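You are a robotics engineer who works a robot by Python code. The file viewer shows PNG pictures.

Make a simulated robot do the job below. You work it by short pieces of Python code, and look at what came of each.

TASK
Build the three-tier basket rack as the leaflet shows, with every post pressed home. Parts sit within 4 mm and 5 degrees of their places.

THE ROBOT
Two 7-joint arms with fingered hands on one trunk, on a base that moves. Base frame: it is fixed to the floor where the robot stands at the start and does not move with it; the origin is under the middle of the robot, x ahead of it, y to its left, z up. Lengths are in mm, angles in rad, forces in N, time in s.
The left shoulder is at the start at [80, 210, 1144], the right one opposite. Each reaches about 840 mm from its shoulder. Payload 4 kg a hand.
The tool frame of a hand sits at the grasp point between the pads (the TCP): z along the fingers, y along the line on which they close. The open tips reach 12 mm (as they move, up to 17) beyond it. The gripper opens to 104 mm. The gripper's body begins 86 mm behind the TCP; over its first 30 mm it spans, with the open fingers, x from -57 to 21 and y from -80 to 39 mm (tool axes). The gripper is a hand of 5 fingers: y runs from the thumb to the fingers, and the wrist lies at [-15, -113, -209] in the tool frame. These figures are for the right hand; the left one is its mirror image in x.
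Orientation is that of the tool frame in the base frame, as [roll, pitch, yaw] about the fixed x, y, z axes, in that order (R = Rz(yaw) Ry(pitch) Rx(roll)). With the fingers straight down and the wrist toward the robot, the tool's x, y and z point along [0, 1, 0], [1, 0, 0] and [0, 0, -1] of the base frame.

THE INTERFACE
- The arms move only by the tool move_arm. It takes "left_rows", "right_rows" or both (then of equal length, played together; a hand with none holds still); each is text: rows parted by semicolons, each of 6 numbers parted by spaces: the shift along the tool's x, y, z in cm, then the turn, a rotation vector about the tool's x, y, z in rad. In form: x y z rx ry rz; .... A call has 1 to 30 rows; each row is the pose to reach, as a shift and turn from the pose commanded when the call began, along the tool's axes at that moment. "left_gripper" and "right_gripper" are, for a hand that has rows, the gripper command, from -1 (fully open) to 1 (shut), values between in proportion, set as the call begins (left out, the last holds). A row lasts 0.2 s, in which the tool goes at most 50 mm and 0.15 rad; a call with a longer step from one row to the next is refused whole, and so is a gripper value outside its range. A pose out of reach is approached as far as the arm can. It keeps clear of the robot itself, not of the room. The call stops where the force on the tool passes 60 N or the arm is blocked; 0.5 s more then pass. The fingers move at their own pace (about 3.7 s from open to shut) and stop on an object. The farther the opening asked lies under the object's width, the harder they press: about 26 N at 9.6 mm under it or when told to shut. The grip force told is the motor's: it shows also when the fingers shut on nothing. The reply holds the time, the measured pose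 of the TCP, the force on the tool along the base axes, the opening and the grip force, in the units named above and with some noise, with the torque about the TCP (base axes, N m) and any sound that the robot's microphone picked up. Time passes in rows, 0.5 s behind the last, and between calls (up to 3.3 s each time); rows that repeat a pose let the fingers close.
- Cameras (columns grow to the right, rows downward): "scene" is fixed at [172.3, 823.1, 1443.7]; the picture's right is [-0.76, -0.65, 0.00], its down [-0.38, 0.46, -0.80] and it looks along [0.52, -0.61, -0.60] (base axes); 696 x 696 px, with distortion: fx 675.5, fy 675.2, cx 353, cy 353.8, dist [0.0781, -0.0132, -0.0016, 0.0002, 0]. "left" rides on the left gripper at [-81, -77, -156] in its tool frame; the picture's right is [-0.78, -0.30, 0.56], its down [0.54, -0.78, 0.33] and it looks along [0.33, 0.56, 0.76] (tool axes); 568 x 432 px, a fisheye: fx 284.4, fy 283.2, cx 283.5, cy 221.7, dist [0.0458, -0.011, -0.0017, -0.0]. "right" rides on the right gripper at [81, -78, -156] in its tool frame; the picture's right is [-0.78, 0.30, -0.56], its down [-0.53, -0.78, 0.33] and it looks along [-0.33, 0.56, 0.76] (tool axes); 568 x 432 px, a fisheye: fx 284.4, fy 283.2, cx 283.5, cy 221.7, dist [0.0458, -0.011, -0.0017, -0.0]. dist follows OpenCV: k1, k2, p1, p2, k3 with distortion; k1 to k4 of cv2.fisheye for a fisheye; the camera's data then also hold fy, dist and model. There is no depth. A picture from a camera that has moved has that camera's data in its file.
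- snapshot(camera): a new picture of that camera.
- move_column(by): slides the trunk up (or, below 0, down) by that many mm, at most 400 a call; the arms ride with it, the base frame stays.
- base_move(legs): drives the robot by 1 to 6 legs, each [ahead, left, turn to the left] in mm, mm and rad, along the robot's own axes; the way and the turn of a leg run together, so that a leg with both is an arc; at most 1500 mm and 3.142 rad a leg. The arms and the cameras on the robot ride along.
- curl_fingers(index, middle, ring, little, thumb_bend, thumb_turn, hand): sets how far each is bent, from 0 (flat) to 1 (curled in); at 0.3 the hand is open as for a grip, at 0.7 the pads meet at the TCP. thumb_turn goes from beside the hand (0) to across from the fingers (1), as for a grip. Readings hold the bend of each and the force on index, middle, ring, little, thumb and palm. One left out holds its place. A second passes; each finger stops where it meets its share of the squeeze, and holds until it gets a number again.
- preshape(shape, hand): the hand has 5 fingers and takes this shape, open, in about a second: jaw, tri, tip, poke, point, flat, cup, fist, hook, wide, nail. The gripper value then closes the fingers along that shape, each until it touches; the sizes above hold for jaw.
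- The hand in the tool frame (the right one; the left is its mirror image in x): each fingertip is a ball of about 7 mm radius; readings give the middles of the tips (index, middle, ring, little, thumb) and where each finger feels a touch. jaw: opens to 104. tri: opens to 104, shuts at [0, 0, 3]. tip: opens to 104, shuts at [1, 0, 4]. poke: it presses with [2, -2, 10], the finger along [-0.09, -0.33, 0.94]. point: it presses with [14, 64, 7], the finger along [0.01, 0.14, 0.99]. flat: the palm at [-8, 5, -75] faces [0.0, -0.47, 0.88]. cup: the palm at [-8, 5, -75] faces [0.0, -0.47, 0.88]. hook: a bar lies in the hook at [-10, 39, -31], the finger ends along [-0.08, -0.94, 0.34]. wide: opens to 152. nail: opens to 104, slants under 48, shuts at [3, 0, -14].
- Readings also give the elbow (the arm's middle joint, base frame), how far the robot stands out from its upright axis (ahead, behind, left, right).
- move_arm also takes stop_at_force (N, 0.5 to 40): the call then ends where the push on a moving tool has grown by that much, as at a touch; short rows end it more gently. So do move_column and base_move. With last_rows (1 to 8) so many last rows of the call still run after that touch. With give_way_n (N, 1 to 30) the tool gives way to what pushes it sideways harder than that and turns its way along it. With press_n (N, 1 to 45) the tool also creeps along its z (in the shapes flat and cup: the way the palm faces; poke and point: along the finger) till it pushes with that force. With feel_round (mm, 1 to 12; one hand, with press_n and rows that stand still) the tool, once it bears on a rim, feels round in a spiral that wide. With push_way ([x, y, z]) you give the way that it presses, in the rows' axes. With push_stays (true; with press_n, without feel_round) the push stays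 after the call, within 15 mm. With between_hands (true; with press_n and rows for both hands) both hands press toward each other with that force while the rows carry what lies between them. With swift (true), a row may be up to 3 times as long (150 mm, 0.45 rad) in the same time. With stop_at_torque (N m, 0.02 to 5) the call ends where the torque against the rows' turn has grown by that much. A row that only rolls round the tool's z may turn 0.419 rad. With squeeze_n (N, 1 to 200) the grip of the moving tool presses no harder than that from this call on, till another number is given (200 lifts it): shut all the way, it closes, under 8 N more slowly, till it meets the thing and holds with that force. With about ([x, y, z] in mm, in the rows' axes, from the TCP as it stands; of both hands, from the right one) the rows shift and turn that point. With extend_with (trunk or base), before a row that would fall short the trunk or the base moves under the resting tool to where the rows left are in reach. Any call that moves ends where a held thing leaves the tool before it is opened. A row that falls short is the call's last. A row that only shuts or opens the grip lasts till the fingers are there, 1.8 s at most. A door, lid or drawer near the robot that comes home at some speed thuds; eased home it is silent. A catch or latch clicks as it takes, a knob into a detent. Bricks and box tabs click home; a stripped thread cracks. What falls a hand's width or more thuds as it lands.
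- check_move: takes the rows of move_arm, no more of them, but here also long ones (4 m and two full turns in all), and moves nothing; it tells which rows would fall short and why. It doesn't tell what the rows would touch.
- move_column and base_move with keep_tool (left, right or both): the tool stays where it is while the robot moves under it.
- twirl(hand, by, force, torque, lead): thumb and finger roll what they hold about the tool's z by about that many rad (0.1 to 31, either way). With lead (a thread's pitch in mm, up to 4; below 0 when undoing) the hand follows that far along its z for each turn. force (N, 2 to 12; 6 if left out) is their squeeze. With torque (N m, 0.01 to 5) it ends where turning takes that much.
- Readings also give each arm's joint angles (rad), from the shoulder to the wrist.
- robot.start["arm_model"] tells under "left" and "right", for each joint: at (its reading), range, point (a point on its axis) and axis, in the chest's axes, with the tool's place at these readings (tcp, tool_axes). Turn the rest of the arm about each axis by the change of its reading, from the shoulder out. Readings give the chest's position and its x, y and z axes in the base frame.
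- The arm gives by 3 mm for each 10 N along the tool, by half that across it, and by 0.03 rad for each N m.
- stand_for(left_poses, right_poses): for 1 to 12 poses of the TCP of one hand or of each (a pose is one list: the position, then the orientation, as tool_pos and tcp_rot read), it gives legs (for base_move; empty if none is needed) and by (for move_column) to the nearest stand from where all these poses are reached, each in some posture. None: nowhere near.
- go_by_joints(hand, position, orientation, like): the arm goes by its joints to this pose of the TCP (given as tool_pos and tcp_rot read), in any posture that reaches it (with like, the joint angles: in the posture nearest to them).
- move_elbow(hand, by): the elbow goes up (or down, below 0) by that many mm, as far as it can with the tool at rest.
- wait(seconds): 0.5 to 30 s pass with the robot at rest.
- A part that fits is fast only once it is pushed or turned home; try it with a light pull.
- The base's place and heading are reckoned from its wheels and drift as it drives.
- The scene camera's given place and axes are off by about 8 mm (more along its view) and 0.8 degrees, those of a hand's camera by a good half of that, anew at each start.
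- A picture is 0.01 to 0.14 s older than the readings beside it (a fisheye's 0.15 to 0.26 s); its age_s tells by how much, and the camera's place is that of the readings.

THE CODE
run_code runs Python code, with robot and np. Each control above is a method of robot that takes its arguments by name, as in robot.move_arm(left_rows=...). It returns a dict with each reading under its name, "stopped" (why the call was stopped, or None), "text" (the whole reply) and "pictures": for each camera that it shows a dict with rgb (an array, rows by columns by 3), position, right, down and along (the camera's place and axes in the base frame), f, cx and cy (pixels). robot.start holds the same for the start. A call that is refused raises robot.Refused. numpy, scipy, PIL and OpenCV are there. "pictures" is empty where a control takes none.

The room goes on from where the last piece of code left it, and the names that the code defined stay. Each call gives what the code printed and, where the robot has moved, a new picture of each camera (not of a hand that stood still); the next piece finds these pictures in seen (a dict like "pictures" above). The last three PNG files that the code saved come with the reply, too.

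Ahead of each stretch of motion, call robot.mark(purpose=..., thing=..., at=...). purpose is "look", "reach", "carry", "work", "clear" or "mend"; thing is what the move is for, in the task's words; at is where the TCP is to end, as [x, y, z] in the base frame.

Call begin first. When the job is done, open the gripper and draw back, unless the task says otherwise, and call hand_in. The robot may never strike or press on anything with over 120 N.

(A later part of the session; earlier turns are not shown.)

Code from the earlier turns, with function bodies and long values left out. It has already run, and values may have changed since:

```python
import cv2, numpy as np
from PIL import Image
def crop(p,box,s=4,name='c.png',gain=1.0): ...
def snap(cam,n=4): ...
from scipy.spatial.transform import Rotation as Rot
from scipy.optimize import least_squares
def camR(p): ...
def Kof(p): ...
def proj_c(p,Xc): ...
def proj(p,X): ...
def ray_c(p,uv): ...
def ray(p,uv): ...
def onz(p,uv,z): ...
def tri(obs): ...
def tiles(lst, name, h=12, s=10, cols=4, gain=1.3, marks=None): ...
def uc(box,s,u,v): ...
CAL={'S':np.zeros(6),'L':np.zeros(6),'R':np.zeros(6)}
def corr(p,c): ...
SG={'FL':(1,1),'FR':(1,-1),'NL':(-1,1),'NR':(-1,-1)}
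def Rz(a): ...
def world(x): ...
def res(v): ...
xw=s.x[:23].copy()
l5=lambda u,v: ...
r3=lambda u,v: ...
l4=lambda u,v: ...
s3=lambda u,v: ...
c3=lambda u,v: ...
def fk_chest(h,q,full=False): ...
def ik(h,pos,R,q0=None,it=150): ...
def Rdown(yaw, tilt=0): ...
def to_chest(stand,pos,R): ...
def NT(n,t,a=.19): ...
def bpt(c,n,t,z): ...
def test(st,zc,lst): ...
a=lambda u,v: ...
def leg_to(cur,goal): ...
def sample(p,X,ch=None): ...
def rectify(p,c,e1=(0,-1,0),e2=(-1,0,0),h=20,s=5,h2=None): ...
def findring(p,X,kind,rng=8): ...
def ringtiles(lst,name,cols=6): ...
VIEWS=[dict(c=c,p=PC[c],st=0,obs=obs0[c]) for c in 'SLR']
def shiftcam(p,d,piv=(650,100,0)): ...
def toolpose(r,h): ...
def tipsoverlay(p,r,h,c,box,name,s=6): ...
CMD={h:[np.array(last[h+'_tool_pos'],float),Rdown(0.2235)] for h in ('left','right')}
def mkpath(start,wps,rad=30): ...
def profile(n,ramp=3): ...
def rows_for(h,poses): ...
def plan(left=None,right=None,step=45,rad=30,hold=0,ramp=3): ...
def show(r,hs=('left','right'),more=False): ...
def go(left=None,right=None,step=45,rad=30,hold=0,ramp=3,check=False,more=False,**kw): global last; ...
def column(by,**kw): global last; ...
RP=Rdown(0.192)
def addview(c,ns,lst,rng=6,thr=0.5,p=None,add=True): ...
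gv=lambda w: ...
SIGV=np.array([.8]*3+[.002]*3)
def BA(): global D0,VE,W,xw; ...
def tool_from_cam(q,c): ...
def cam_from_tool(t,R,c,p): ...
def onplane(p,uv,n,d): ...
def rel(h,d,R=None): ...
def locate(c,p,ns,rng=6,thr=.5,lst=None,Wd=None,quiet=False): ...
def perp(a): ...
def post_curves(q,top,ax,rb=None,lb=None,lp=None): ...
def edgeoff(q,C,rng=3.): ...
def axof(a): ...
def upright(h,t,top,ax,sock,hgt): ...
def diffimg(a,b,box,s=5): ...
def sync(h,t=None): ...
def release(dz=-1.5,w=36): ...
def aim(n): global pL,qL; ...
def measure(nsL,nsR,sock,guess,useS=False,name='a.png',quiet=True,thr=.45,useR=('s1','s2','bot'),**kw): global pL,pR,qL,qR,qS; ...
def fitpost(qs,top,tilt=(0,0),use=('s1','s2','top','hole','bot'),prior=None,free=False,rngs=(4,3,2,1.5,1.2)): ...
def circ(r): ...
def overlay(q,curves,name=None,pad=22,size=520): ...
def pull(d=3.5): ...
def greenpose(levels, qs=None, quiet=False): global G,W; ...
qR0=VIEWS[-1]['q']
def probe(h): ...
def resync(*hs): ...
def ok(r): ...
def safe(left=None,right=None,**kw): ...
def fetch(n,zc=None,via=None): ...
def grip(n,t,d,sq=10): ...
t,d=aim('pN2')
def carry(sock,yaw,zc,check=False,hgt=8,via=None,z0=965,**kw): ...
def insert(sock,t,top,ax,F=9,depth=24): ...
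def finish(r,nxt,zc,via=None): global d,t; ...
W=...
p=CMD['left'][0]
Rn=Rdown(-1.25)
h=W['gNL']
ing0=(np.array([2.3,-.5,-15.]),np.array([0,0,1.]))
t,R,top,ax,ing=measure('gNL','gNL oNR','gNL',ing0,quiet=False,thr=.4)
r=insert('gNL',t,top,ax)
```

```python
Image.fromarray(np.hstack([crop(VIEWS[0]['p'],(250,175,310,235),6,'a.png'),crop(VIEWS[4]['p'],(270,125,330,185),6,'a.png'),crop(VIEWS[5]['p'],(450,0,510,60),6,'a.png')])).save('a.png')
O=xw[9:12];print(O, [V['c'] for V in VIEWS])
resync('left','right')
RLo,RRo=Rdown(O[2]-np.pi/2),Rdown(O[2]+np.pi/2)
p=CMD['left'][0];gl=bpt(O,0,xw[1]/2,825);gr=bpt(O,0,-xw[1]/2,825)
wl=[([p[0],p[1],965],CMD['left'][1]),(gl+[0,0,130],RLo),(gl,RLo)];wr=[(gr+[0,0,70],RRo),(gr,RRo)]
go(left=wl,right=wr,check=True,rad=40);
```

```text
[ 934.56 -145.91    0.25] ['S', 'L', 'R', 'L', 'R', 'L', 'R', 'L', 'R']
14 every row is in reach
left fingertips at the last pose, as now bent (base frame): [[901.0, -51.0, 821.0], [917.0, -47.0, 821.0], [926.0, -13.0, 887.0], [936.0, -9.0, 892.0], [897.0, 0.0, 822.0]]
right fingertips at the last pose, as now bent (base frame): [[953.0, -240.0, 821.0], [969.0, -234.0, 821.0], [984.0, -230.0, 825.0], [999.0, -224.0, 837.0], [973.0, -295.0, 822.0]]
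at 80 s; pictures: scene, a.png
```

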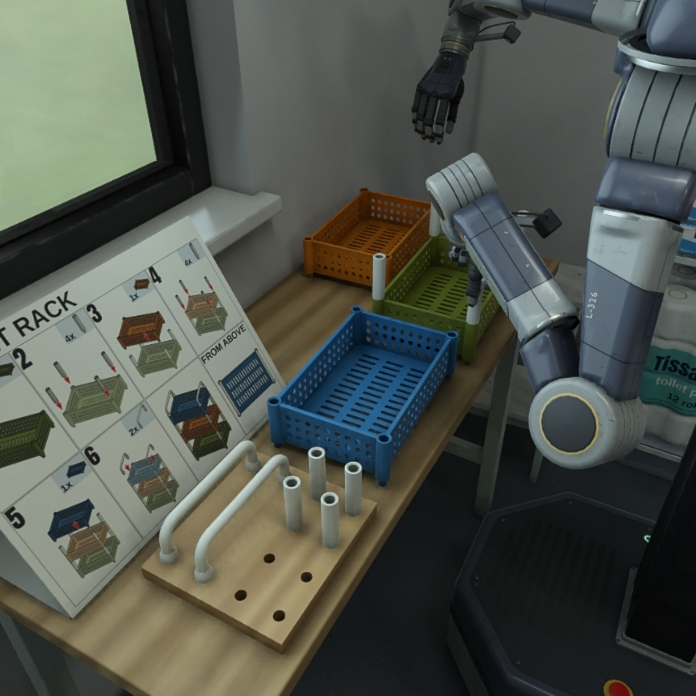

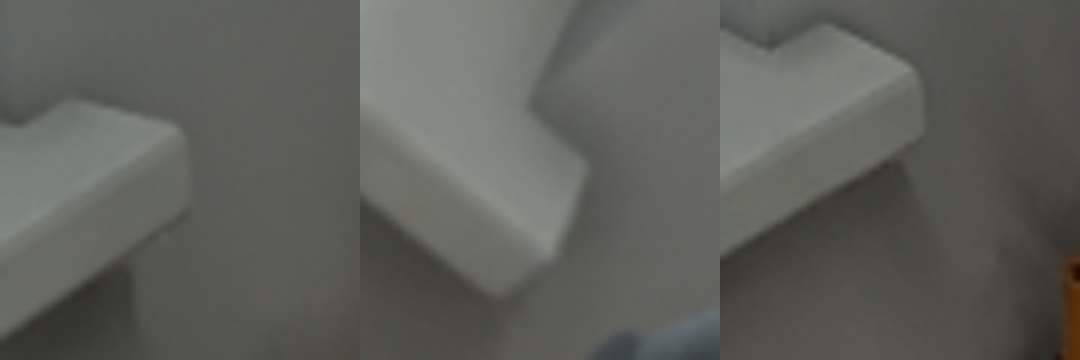

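```python
qq=[VIEWS[0]['q'],VIEWS[4]['q'],VIEWS[5]['q']]
sill=[]
for pts in ([(182,128),(552-360,258),(914-720,70)],[(191,208),(500-360,299),(924-720,131)],[(72,100),(587-360,165),(825-720,24)]):
    X,e=tri([(q,uc(b,6,*u)) for q,b,u in zip(qq,[(250,175),(270,125),(450,0)],pts)]);print(X,Rz(-.19)@X,e);sill.append(Rz(-.19)@X)
if sill[0][0]>955:
    robot.mark(purpose='reach',thing='orange basket',at=gl.round().tolist())
    last=robot.preshape(shape='tri',hand='right');resync('left','right')
    wl=[([p[0],p[1],965],CMD['left'][1]),(gl+[0,0,130],RLo),(gl+[0,0,40],RLo)];wr=[(gr+[0,0,70],RRo),(gr+[0,0,40],RRo)]
    r=safe(left=wl,right=wr,rad=40,left_gripper=gv(26),right_gripper=gv(26),more=True)
    lst=[]
    pL,_=snap('left',3);pR,_=snap('right',3)
    qL=locate('L',pL,'oNL oNR oFR oFL',lst=lst,thr=.6);qR=locate('R',pR,'oNL oNR oFR oFL',lst=lst,thr=.6);ringtiles(lst,'a.png',4)
    tl,Rl=tool_from_cam(qL,'L');tr,Rr=tool_from_cam(qR,'R');print(gl-tl,gr-tr)
```

```text
[980.66  58.43 946.18] [ 974.04 -127.83  946.18] [array([0. , 0.3]), array([ 0. , -0.3]), array([ 0.2, -0.1])]
[980.61  57.87 922.31] [ 973.89 -128.36  922.31] [array([-0.2, -0.2]), array([ 0. , -0.1]), array([0.3, 0.2])]
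[1016.29   67.46  947.93] [1010.74 -125.69  947.93] [array([0.1, 0.1]), array([ 0.1, -0.1]), array([0., 0.])]
t 84.8 stopped: None
   left joints allow a turn about the tool's z of [0.349, -2.793]
   right joints allow a turn about the tool's z of [2.094, -0.175]
left pos [903.6 -27.2 864. ] d_cmd [ 0.2 -2.  -1. ] drot(mrad) [2. 3. 0.] F [-0.1, 0.4, -0.6] M [0.02, 0.0, -0.01] w 26.1 g 0.0
   ff [0.1, 0.0, 0.0, 0.1, 0.0, 0.1] elbow [609.1, 201.8, 1060.9] q [ 0.02  1.06 -0.95  0.75  1.35 -1.21 -1.08]
   tips [[-9.1, 20.9, 3.7], [8.6, 19.6, 3.8], [24.7, -7.1, -55.4], [35.7, -8.3, -62.2], [0.1, -20.8, 3.1]]
right pos [ 965.6 -265.7  864.9] d_cmd [-0.1  0.9 -0.1] drot(mrad) [ 2.  3. -3.] F [-0.6, -0.2, -0.1] M [-0.02, 0.0, 0.0] w 26.1 g 0.0
   ff [0.1, 0.0, 0.0, 0.0, 0.0, 0.0] elbow [753.8, -245.4, 1183.4] q [ 0.16  1.42  2.02  0.48 -1.4  -1.65 -2.28]
   tips [[9.4, 20.0, 4.7], [-9.0, 20.2, 3.9], [-25.3, -6.7, -54.7], [-36.5, -7.1, -61.9], [0.1, -21.1, 2.9]]
chest [337.5, -99.5, 1219.6]
L oNL [0.25 0.  ] 0.83 | L oNR [ 1.   -1.75] 0.61 | L oFR [ 2.25 -2.5 ] 0.45 | L oFL [3.  4.5] 0.27 | 
  fix [ 0.3 -0.1  0.4 -0.4  0.9  0.7] res [-0.1 -0.1  0.2  0.1]
R oNL [-3.25  4.5 ] 0.68 | R oNR [-2.75  1.5 ] 0.86 | R oFR [-2.5  6. ] 0.31 | R oFL [-2.5   4.75] 0.58 | 
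  fix [ 0.5  2.3  0.7 -2.1  0.2 -1.4] res [-0.2  0.1  0.2  0.2]
[  1.3    1.99 -38.09] [ -1.04   0.57 -39.72]
at 85 s; pictures: scene, right, left, a.png
```

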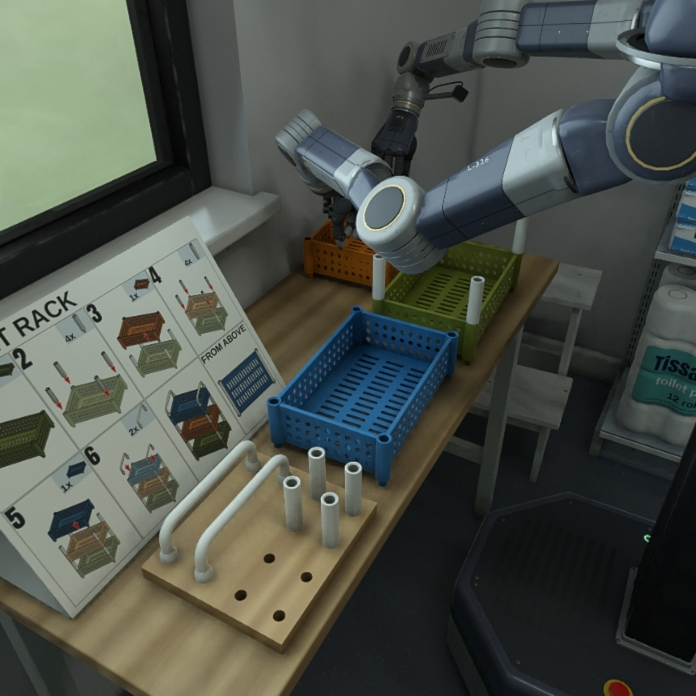

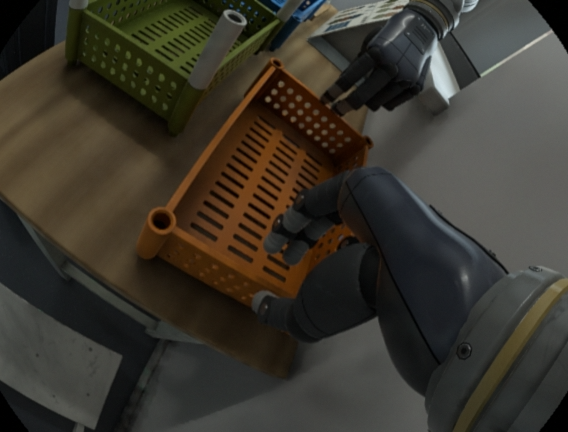

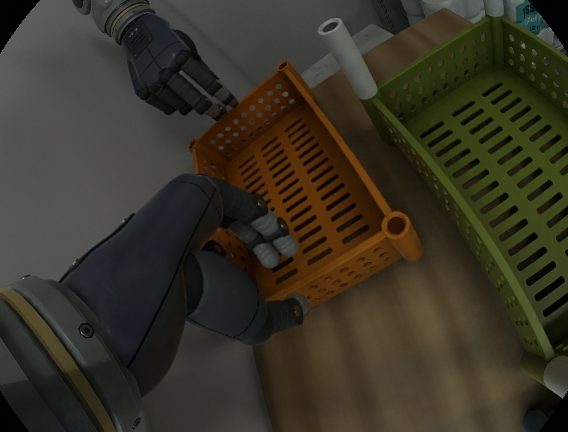

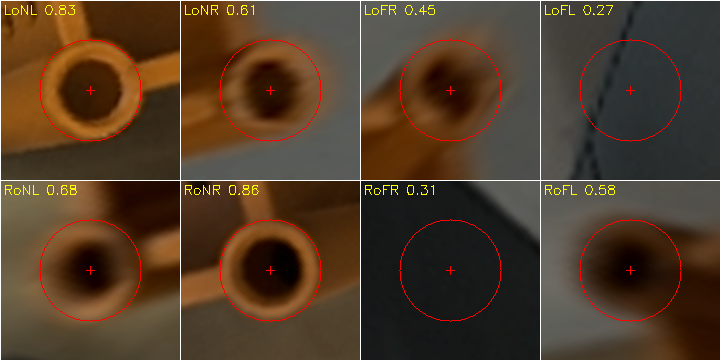

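```python
resync('left','right');dl=gl-tl-Rl@[2,0,0]*.5;dr=gr-tr
r=safe(left=[rel('left',[dl[0],dl[1],-12]),rel('left',dl)],right=[rel('right',[dr[0],dr[1],-12]),rel('right',dr)],step=18,ramp=2)
pL0,_=snap('left',3);pR0,_=snap('right',3)
r=go(left=[rel('left',[0,0,0])],right=[rel('right',[0,0,0])],left_gripper=1,right_gripper=1,squeeze_n=15,more=True)
lst=[]
pL,_=snap('left',3);pR,_=snap('right',3)
qL=locate('L',pL,'oNL oNR',lst=lst,thr=.55);qR=locate('R',pR,'oNL oNR',lst=lst,thr=.55);ringtiles(lst,'a.png',4)
```

```text
t 86.1 stopped: None
   left joints allow a turn about the tool's z of [0.349, -2.618]
   right joints allow a turn about the tool's z of [2.269, 0.0]
left pos [903.2 -24.9 826.6] d_cmd [-0.5 -1.3 -0.1] drot(mrad) [2. 3. 0.] F [-0.7, 0.8, 0.2] M [-0.01, -0.03, 0.02] w 26.1 g 0.1
   ff [0.0, 0.0, 0.1, 0.0, 0.1, 0.1] elbow [602.3, 194.7, 1054.6] q [-0.01  1.03 -0.94  0.66  1.36 -1.16 -1.16]
right pos [ 965.8 -267.   826.1] d_cmd [ 1.1 -0.7  0.6] drot(mrad) [ 1.  2. -3.] F [0.1, -0.5, -0.1] M [-0.01, -0.02, -0.04] w 26.1 g 0.1
   ff [0.0, 0.0, 0.1, 0.0, 0.0, 0.0] elbow [747.8, -271.6, 1156.3] q [ 0.23  1.33  2.08  0.34 -1.44 -1.57 -2.25]
chest [338.5, -97.0, 1220.0]
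t 88.3 stopped: None
   left_mean force [0.21, -0.45, 0.42]
   left_touch [[-8.8, 2.0, 4.6], [10.1, 2.3, 4.1], None, None, [-0.2, -0.8, 3.3]]
   right_mean force [-0.07, 0.27, 0.16]
   right_touch [[7.6, 1.2, 4.5], [-8.9, 1.2, 3.7], None, None, [0.0, -1.6, 1.8]]
   left joints allow a turn about the tool's z of [0.349, -2.618]
   right joints allow a turn about the tool's z of [2.269, 0.0]
left pos [902.9 -24.7 826.9] d_cmd [-0.8 -1.1  0.2] drot(mrad) [1. 2. 2.] F [0.2, -0.8, 0.3] M [0.02, 0.01, 0.03] w 0.0 g 14.6
   ff [9.6, 6.2, 0.0, 0.0, 14.5, 0.0] elbow [602.3, 194.7, 1054.6] q [-0.01  1.02 -0.94  0.67  1.36 -1.16 -1.16]
   tips [[-9.1, 6.3, 4.5], [10.7, 7.4, 2.8], [25.6, -7.4, -62.4], [36.0, -6.7, -68.3], [-0.2, -6.1, 2.8]]
right pos [ 965.9 -266.8  825.8] d_cmd [ 1.2 -0.5  0.3] drot(mrad) [ 3.  4. -1.] F [-0.6, 1.2, 1.1] M [0.04, 0.02, 0.02] w 0.0 g 14.6
   ff [6.8, 7.4, 0.0, 0.0, 13.0, 0.1] elbow [747.8, -271.6, 1156.3] q [ 0.23  1.33  2.08  0.34 -1.44 -1.57 -2.25]
   tips [[9.5, 5.7, 3.4], [-9.1, 6.7, 4.2], [-25.3, -7.1, -62.8], [-36.6, -6.9, -67.6], [-0.9, -6.8, 2.3]]
chest [338.8, -97.0, 1219.9]
L oNL [2.   1.25] 0.86 | L oNR [ 3.   -1.75] 0.55 | 
  fix [ 1.4 -1.7  0.4 -0.1  2.2  0.5] res [ 0.  -0.3  0.3  0.3]
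R oNL [-1.5  3. ] 0.64 | R oNR [-1.5  1.5] 0.86 | 
  fix [ 0.   1.7  0.1 -0.5 -0.1 -1. ] res [-0.1 -0.1  0.1  0.2]
at 88 s; pictures: scene, right, left, a.png
```

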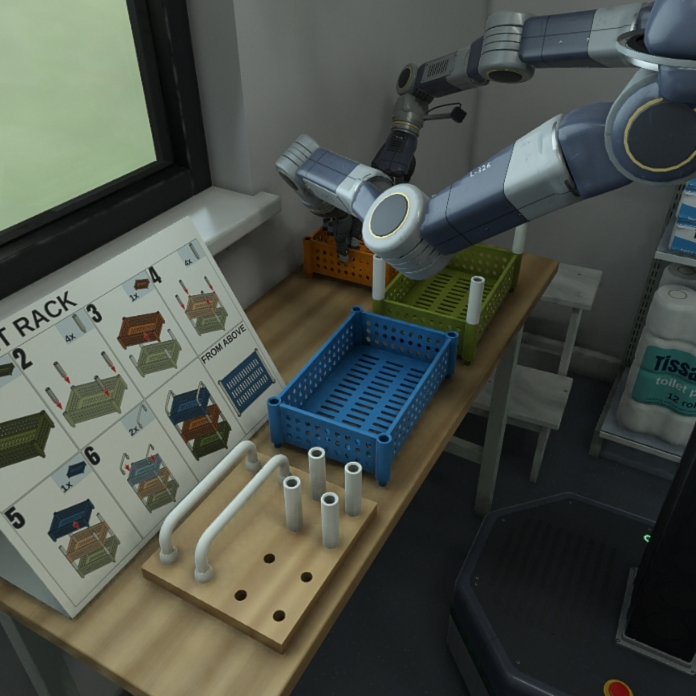

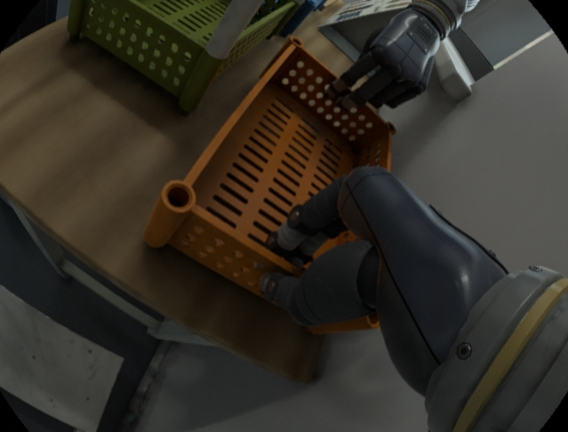

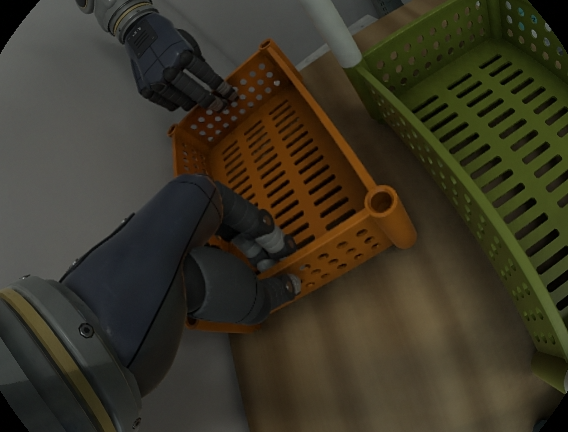

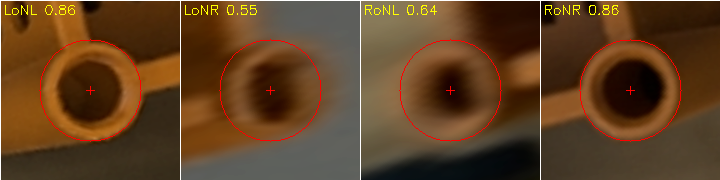

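```python
qLo,qRo=qL,qR
qS=dict(VIEWS[0]['q'],rgb=snap('scene',5)[0]['rgb'])
g=greenpose(dict(FR=(75,'p'),NR=(75,'p'),FL=(75,'p'),NL=(75,'p')),[(qS,'NL')])
def both(c0,lst):
    # lst of (shift, yaw change or rotvec) about c0
    out={}
    for h in ('left','right'):
        out[h]=[]
        for d,a in lst:
            Rr_=Rz(a) if np.isscalar(a) else Rot.from_rotvec(a).as_matrix()
            out[h].append((np.array(c0)+d+Rr_@(CMD[h][0]-c0),Rr_@CMD[h][1]))
    return out
resync('left','right');G=xw[6:9]
c0=np.r_[O[:2],825];dxy=np.r_[G[:2]-O[:2],0];da=G[2]-O[2]
robot.mark(purpose='carry',thing='orange basket',at=(CMD['left'][0]+dxy+[0,0,143]).round().tolist())
w=both(c0,[(np.array([-5,-1,190.]),0.),(dxy+[0,0,188],da),(dxy+[0,0,172],da)])
r=safe(**w,step=30,rad=22,more=True)
pL,_=snap('left',3);pR,_=snap('right',3);pS,_=snap('scene',4)
crop(pS,(350,130,560,370),4,'c.png',1.4);crop(pL,(320,150,460,290),6,'a.png',1.5);crop(pR,(100,150,240,290),6,'b.png',1.7);
```

```text
NL [-1.5   1.75] 0.74 | 
shift [-1.4   1.46 -0.53] res [-0.  -0.1 -0.2  0.2 -0. ]
t 93.0 stopped: None
   left_touch [[-7.2, 2.1, 4.9], [10.2, 1.9, 3.4], None, None, [-0.1, -1.6, 2.7]]
   right_touch [[7.7, 0.3, 4.4], [-10.6, 1.0, 3.2], None, None, [-0.2, -2.6, 1.9]]
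   left joints allow a turn about the tool's z of [2.967, -1.396]
   right joints allow a turn about the tool's z of [0.175, -0.349]
left pos [675.4  51.5 999. ] d_cmd [ 0.3 -0.5  0.1] drot(mrad) [-1. -2.  5.] F [-0.3, -0.2, -0.2] M [-0.02, 0.03, -0.03] w 0.0 g 15.1
   ff [8.7, 5.9, 0.0, 0.1, 14.5, 0.0] elbow [480.3, 316.6, 1020.3] q [ 0.72  0.87 -1.05  1.97  1.38 -1.68 -0.54]
   tips [[-7.4, 6.7, 4.9], [10.7, 7.4, 2.8], [25.5, -4.0, -65.1], [36.9, -6.7, -70.7], [1.2, -7.0, 3.4]]
right pos [ 734.1 -190.6  998. ] d_cmd [0.7 0.8 0.9] drot(mrad) [ 1. -1.  5.] F [-0.1, 0.1, -1.0] M [0.06, -0.04, -0.01] w 0.6 g 14.9
   ff [7.1, 6.6, 0.0, 0.1, 13.7, 0.0] elbow [627.7, -50.2, 1295.1] q [-0.65  1.81  1.8   1.9  -1.51 -1.89 -2.79]
   tips [[9.0, 4.7, 3.8], [-9.4, 4.9, 3.1], [-25.2, -4.9, -65.4], [-37.6, -4.4, -69.6], [-0.9, -6.8, 2.3]]
chest [335.8, -96.6, 1220.5]
at 93 s; pictures: scene, right, left, c.png, a.png, b.png
```

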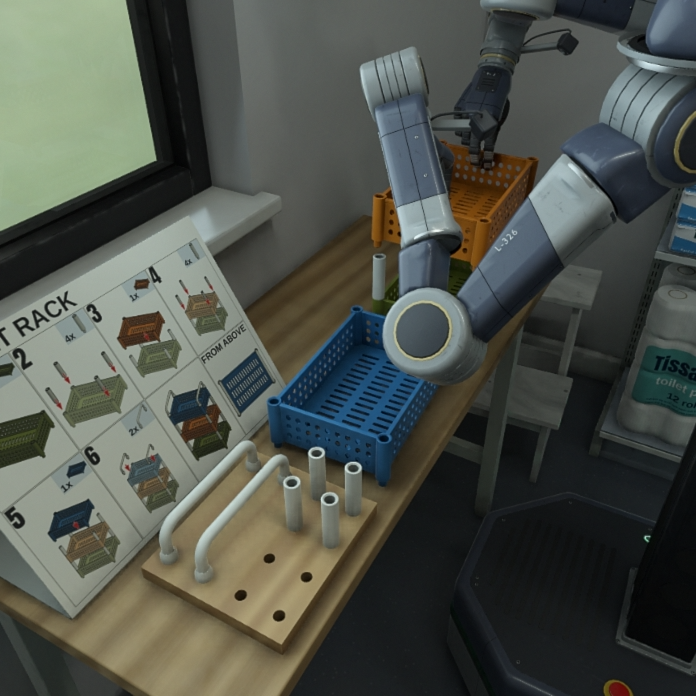

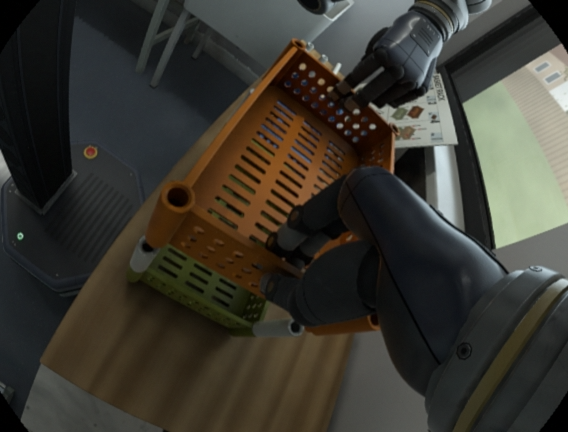

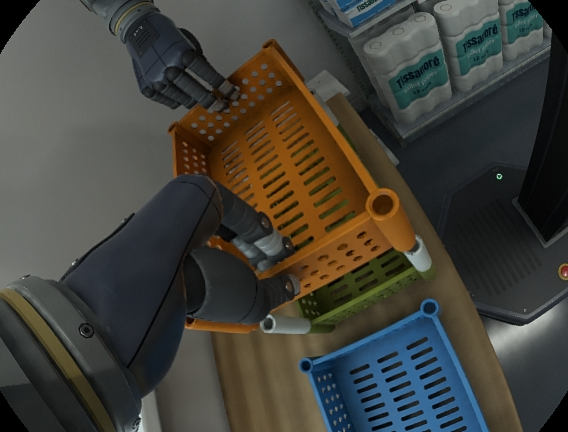

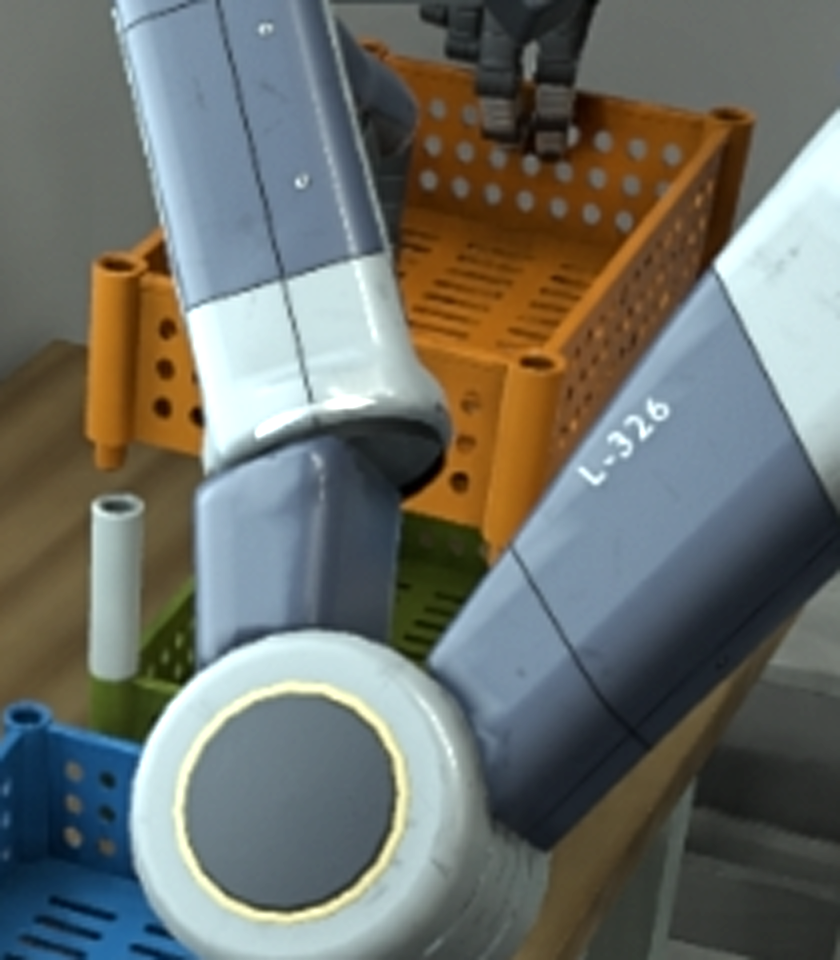

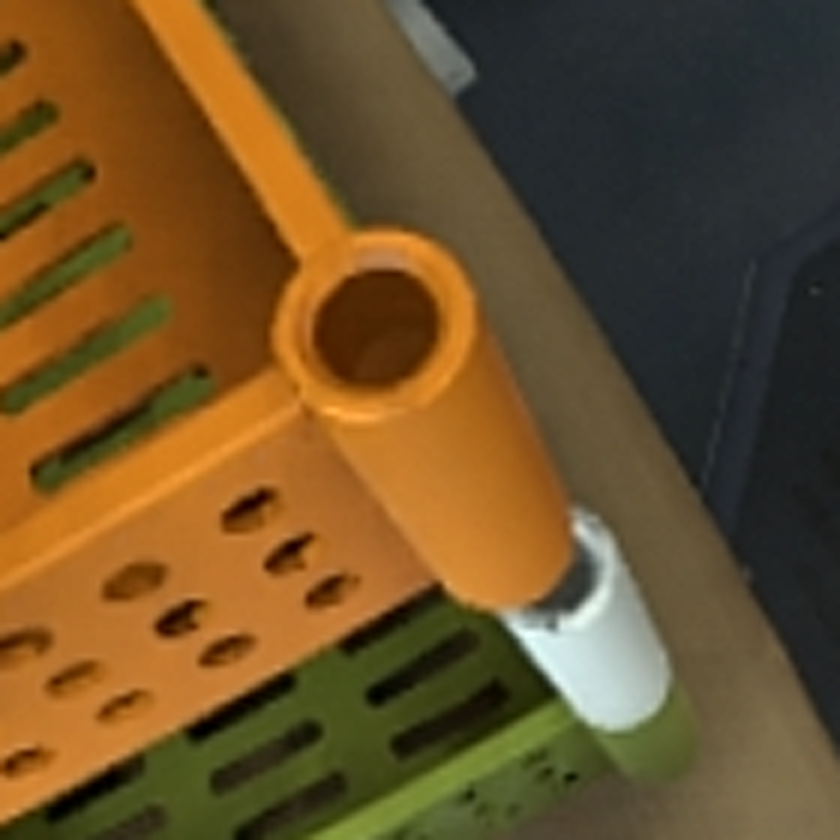

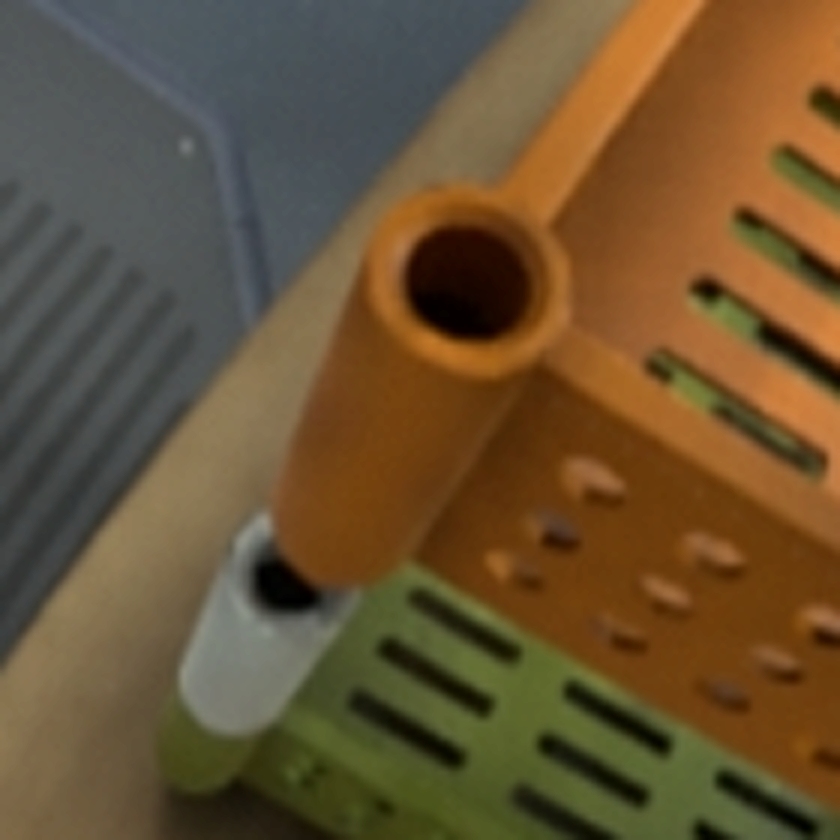

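```python
BW,BL=160,249.7
def col_curves(q,top,ax,rb,lb):
    C=post_curves(q,top,ax,rb,lb,14)
    v=q['position']-top;v=v-ax*(v@ax);e1=v/np.linalg.norm(v);e2=np.cross(ax,e1);s=np.linspace(5,11,5)[:,None]
    C['g1']=top+lb*ax+s*ax+5.9*e2;C['g2']=top+lb*ax+s*ax-5.9*e2
    return C
def jointfit(qs,items,zpost,up0,rings={},name='a.png',rngs=(4,3,2,1.5,1.2),upper=None,lc0=68):
    cams=list(qs)
    x=np.r_[xw[6:9],up0,lc0,np.zeros(6*len(cams))];x00=x.copy()
    sg=np.r_[3,3,.02,6,6,3,.04,.04,.03,1.,np.concatenate([SIGV*(1.3 if c!='S' else .3) for c in cams])]
    def cam(x,c): i=cams.index(c);return corr(qs[c],x[10+6*i:16+6*i])
    def upR(x): return Rot.from_rotvec([x[6],x[7],0]).as_matrix()@Rz(x[8])
    def curves(x,q,body,k):
        o=np.array([SG[k][0]*BW/2,SG[k][1]*BL/2,0])
        if body=='p': return col_curves(q,np.r_[x[:2],zpost]+Rz(x[2])@o,np.array([0,0,-1.]),9.85,75)
        R=upR(x);return col_curves(q,x[3:6]+R@o,-R[:,2],10.,x[9])
    for q in qs.values(): edgeoff(q,np.array([[700,0,900],[700,1,900.]]))
    RO=[]
    for c,ns in rings.items():
        for n in ns.split():
            Y,uv,sc=findring(qs[c],W[n],n[0],6)
            if sc>.5: RO.append((c,W[n],uv))
    for rng in rngs:
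        E=[]
        for c,body,k,use in items:
            q=cam(x,c);C=curves(x,q,body,k);E.append({u:edgeoff(q,C[u],rng*(1 if c!='S' else .8)) for u in use.split()})
        def res(x):
            r=[];Q={c:cam(x,c) for c in cams}
            for (c,body,k,use),e in zip(items,E):
                C=curves(x,Q[c],body,k)
                for kk,(u,n,okk) in e.items(): r.append(((proj(Q[c],C[kk])-u)*n).sum(1)[okk]/.4)
            r=np.concatenate(r);r=np.sign(r)*np.sqrt(np.log1p(r*r))*.6
            return np.concatenate([r,(x-x00)/sg]+[(proj(Q[c],X)[0]-uv)/.4 for c,X,uv in RO])
        s=least_squares(res,x,x_scale=sg,max_nfev=6);x=s.x
    R=upR(x);out={}
    print('rack',(x[:3]-x00[:3])*[1,1,1e3],'upper',x[3:6],'tilt',x[6:8]*1e3,'dyaw',round((x[8]-x[2])*1e3,1),'col',x[9].round(1),'cams',(x[10:].reshape(-1,6)*[1,1,1,1e3,1e3,1e3]).round(1).tolist())
    for k in SG:
        o=np.array([SG[k][0]*BW/2,SG[k][1]*BL/2,0]);out[k]=x[3:6]+R@(o-[0,0,x[9]+14])-(np.r_[x[:2],zpost]+Rz(x[2])@o);print(k,'peg tip - post top',out[k])
    ims=[]
    for c,k in sorted(set((c,k) for c,b,k,u in items)):
        q=cam(x,c);cs=[]
        for c2,b,k2,use in items:
            if (c2,k2)==(c,k): C=curves(x,q,b,k);cs+=[C[u] for u in use.split()]
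        im=overlay(q,cs,pad=6,size=340);cv2.putText(im,c+k,(3,14),0,.5,(255,255,0),1);ims.append(im)
    while len(ims)%4: ims.append(ims[0]*0)
    Image.fromarray(np.vstack([np.hstack(ims[i:i+4]) for i in range(0,len(ims),4)])).save(name)
    return x,out
ALL='top hole s1 s2 bot'
qs={'L':corr(pL,CAL['L']),'R':corr(pR,CAL['R']),'S':dict(VIEWS[0]['q'],rgb=pS['rgb'])}
items=[('L','u','NL',ALL),('L','u','NR','top hole'),('L','u','FR','top'),('L','p','NL','s1 s2 bot'),('L','p','FL',ALL),
       ('R','u','NR',ALL),('R','u','NL','top hole'),('R','p','NR','s1 s2 bot'),('R','p','FR','hole s1 s2 bot'),
       ('S','u','FL','top hole s2 bot g1 g2'),('S','u','NL','top hole'),('S','u','NR','top'),('S','p','FL',ALL)]
xf,out=jointfit(qs,items,xw[2]+75,np.r_[G[:2],xw[2]+172,0,0,G[2]],rings={'L':'bNR bFR'})
```

```text
rack [-1.29  1.23 -3.23] upper [ 704.07  -68.41 1012.94] tilt [  8.49 -25.64] dyaw -5.9 col 68.8 cams [[1.2, 0.2, 0.2, -0.8, 2.9, -1.0], [0.1, 1.0, 1.1, 1.3, 2.0, 1.4], [0.0, 0.1, 0.0, -0.7, 0.1, 0.0]]
FL peg tip - post top [ 3.23  1.37 16.82]
FR peg tip - post top [ 1.81  1.03 16.24]
NL peg tip - post top [ 3.06  2.3  12.51]
NR peg tip - post top [ 1.64  1.96 11.93]
at 93 s; pictures: a.png
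```

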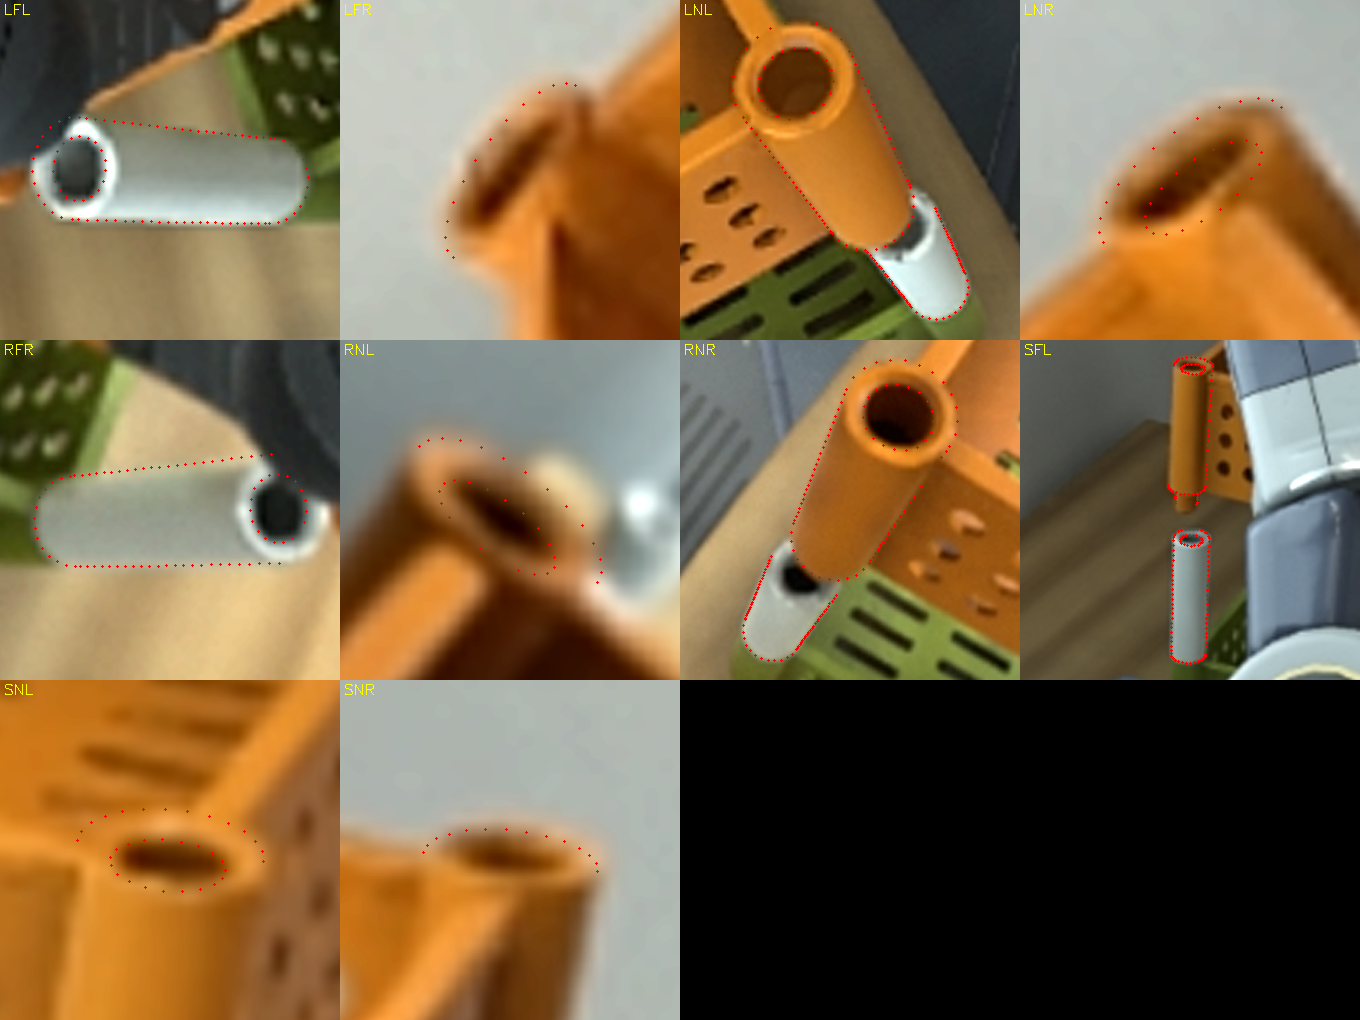

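```python
def seat(xf,zpost,thing,F=14,depth=24):
    resync('left','right')
    Ru=Rot.from_rotvec([xf[6],xf[7],0]).as_matrix()@Rz(xf[8]);c0=xf[3:6]-Ru[:,2]*(xf[9]+14)
    rv=Rot.from_matrix(Rz(xf[2])@Ru.T).as_rotvec();d=np.r_[xf[:2],zpost+4]-c0
    w=both(c0,[(d,rv),(d-[0,0,depth],rv)])
    robot.mark(purpose='work',thing=thing,at=(w['left'][0][0]-[0,0,18]).round().tolist())
    r=go(**w,step=4,ramp=1,rad=2,stop_at_force=F,more=True);resync('left','right');return r
xw[6:9]=xf[:3];W=world(xw);G=xw[6:9]
r=seat(xf,xw[2]+75,'orange basket')
pL,_=snap('left',3);pR,_=snap('right',3);pS,_=snap('scene',4)
qs={'L':corr(pL,CAL['L']),'R':corr(pR,CAL['R']),'S':dict(VIEWS[0]['q'],rgb=pS['rgb'])}
it2=[(c,b,k,' '.join(u for u in use.split() if u not in ('g1','g2') and not (b=='p' and u in('top','hole')))) for c,b,k,use in items]
zu=(r['left_tool_pos'][2]+r['right_tool_pos'][2])/2+14.5
xf2,out=jointfit(qs,it2,xw[2]+75,np.r_[G[:2],zu,0,0,G[2]],rings={'L':'bNR bFR'})
```

```text
t 95.8 stopped: stopped in row 10 (right hand): the force on the tool changed by as much as was asked; the commanded pose now lies on the row's line, as far along as the tool got
   left_touch [[-7.1, 1.9, 5.0], [8.6, 2.0, 4.8], None, None, [1.1, -0.9, 2.7]]
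   right_touch [[8.1, 1.0, 3.8], [-8.4, 0.1, 3.4], None, None, [-0.5, -2.3, 2.9]]
   left joints allow a turn about the tool's z of [2.967, -1.571]
   right joints allow a turn about the tool's z of [0.175, -0.349]
   stopped in row 10 (right hand) the force on the tool changed by as much as was asked; the commanded pose now lies on the row's line, as far along as the tool got
left pos [675.9  50.4 971.9] d_cmd [ 1.9 -0.4  7.7] drot(mrad) [-4. -2.  1.] F [1.8, 0.8, 3.1] M [-0.05, -0.02, 0.0] w 0.0 g 15.1
   ff [9.2, 6.6, 0.1, 0.0, 14.7, 0.0] elbow [465.1, 305.3, 1005.2] q [ 0.75  0.8  -1.1   1.94  1.32 -1.66 -0.6 ]
   tips [[-7.4, 6.7, 4.9], [9.2, 6.9, 3.8], [25.5, -4.0, -65.1], [36.9, -6.7, -70.7], [1.2, -7.0, 3.4]]
right pos [ 733.5 -192.4  968.1] d_cmd [-0.1 -0.3  5.1] drot(mrad) [ 2. -1. -2.] F [0.3, 0.7, 4.1] M [0.04, -0.03, -0.04] w 0.0 g 15.2
   ff [8.3, 5.8, 0.0, 0.0, 14.1, 0.0] elbow [640.7, -65.3, 1309.0] q [-0.58  1.84  1.95  1.87 -1.54 -1.75 -2.8 ]
   tips [[9.0, 4.7, 3.8], [-8.7, 5.3, 3.3], [-24.6, -4.1, -65.3], [-36.7, -5.2, -70.9], [0.3, -7.6, 2.6]]
chest [335.1, -96.0, 1220.2]
rack [ 0.88 -1.4  -1.89] upper [704.67 -70.22 983.98] tilt [-3.93 -3.18] dyaw -1.7 col 66.9 cams [[0.6, -0.0, 0.0, 1.1, 3.5, 0.1], [-0.4, 1.7, 1.8, -0.6, 0.3, 0.2], [0.1, 0.1, -0.0, -0.4, 0.6, 0.0]]
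FL peg tip - post top [  0.54   0.15 -13.19]
FR peg tip - post top [  0.11   0.05 -12.05]
NL peg tip - post top [  0.47   0.42 -13.54]
NR peg tip - post top [  0.05   0.32 -12.4 ]
at 96 s; pictures: scene, right, left, a.png
```

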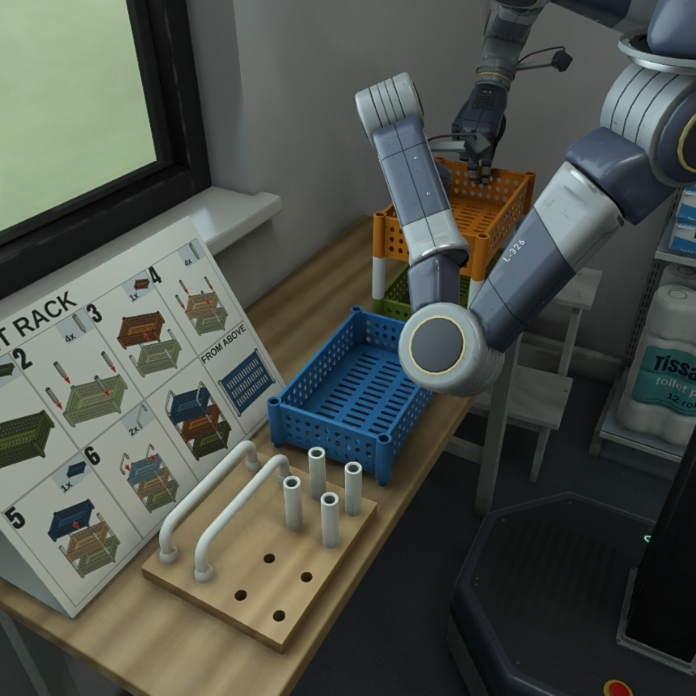

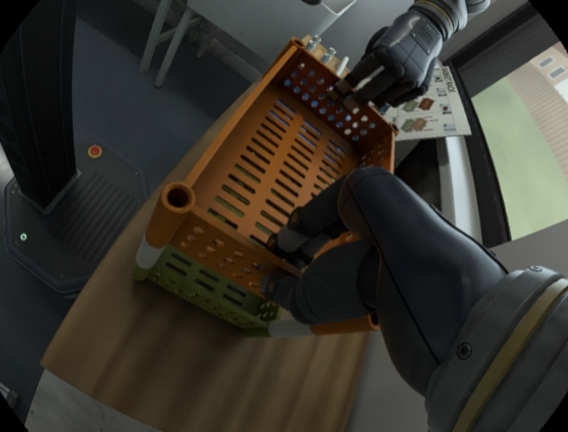

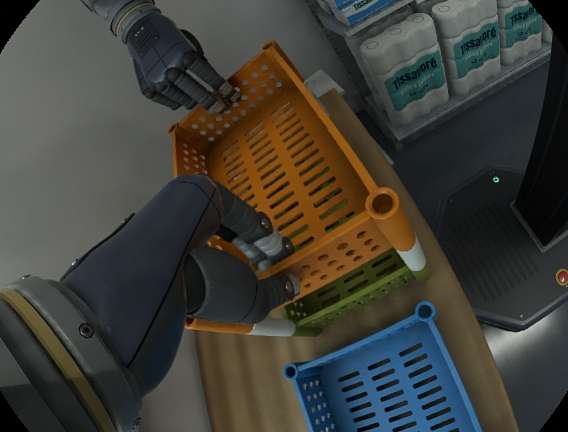

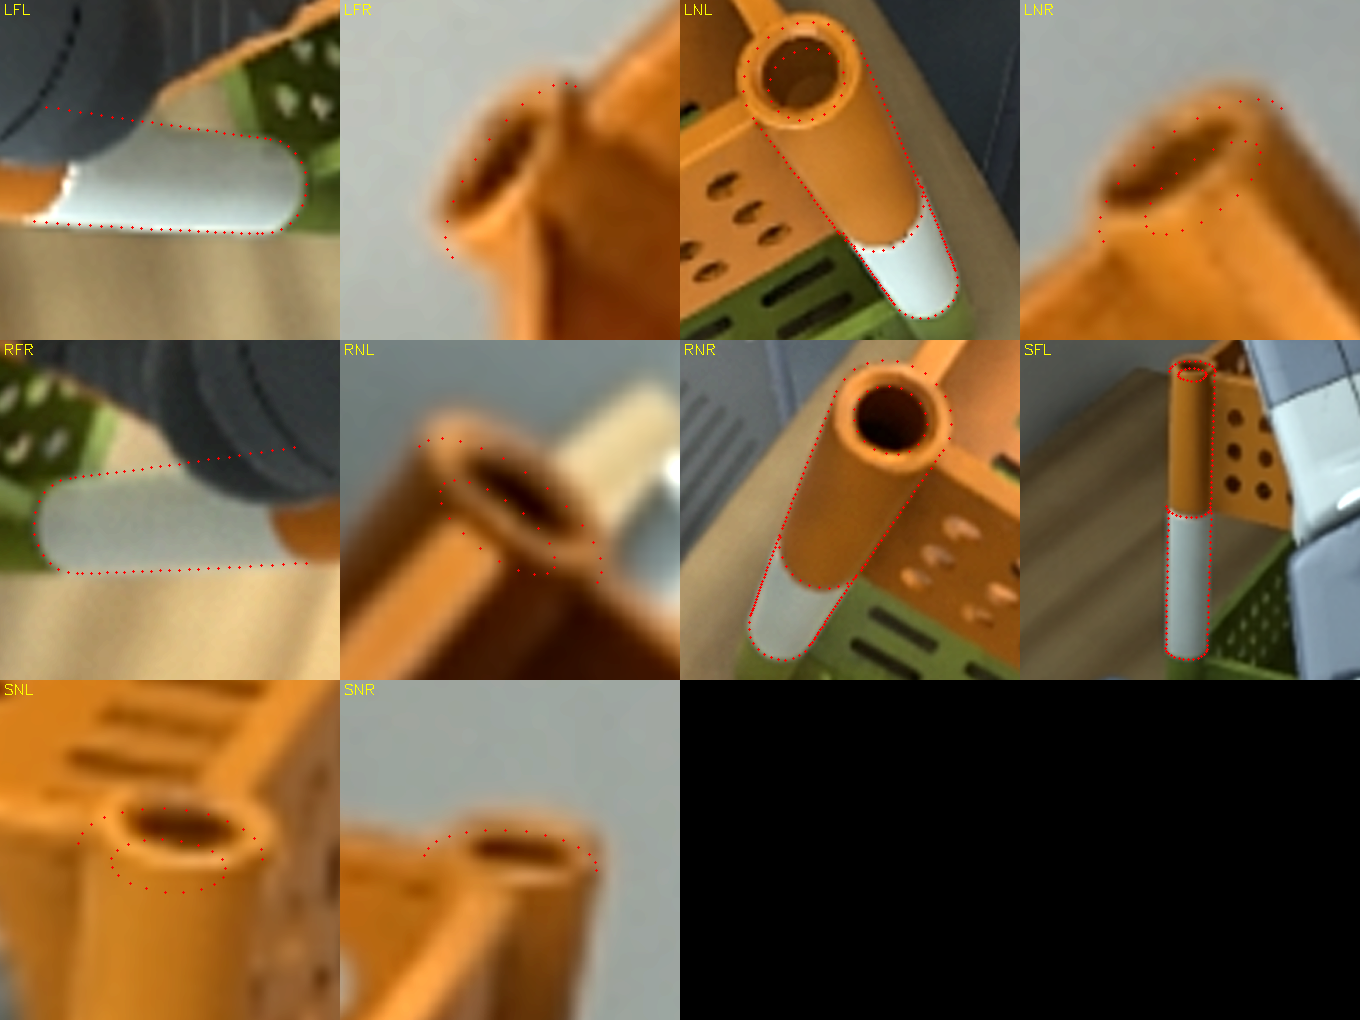

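```python
r=go(left=[rel('left',[0,0,0])],right=[rel('right',[0,0,0])],hold=5,press_n=24,squeeze_n=24,more=True);resync('left','right')
print(CMD['left'][0],CMD['right'][0])
pS2,_=snap('scene',4);Image.fromarray(diffimg(pS,pS2,(360,160,545,320),2.5)).save('a.png')
```

```text
t 97.3 stopped: None
   left_mean force [2.47, 0.71, 18.98]
   left_touch [[-8.0, 1.5, 3.5], [9.1, 2.8, 2.6], None, None, [1.2, -1.3, 3.1]]
   right_mean force [-2.07, -1.37, 18.64]
   right_touch [[2.3, 1.1, 3.1], [-12.4, 0.0, 2.3], None, None, [-3.1, -2.1, 1.4]]
   left joints allow a turn about the tool's z of [2.967, -1.571]
   right joints allow a turn about the tool's z of [0.349, -0.349]
left pos [676.1  52.1 969.8] d_cmd [ 1.8  1.7 -0.8] drot(mrad) [-9. -8.  5.] F [3.5, -0.3, 21.5] M [-0.06, 0.01, 0.01] w 0.0 g 23.5
   ff [14.9, 12.9, 0.0, 0.0, 27.6, 0.1] elbow [463.6, 305.7, 1004.7] q [ 0.76  0.78 -1.11  1.93  1.32 -1.65 -0.62]
   tips [[-8.8, 5.9, 3.8], [9.7, 6.5, 3.2], [25.5, -4.0, -65.1], [36.9, -6.7, -70.7], [0.7, -4.9, 2.3]]
right pos [ 731.8 -191.7  967.9] d_cmd [-2.4 -0.  -0.9] drot(mrad) [ 5. -1.  0.] F [-2.5, -1.8, 25.1] M [0.02, -0.05, 0.07] w 1.0 g 24.0
   ff [13.3, 13.6, 0.1, 0.0, 28.1, 0.0] elbow [642.4, -64.9, 1302.4] q [-0.58  1.83  1.96  1.86 -1.54 -1.76 -2.81]
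   tips [[2.8, 4.8, 2.7], [-12.7, 4.9, 1.1], [-24.6, -4.1, -65.3], [-36.7, -5.2, -70.9], [-2.7, -7.0, 2.3]]
chest [331.3, -96.7, 1220.3]
[674.51  50.61 960.45] [ 733.49 -191.79  958.79]
at 97 s; pictures: scene, a.png
```

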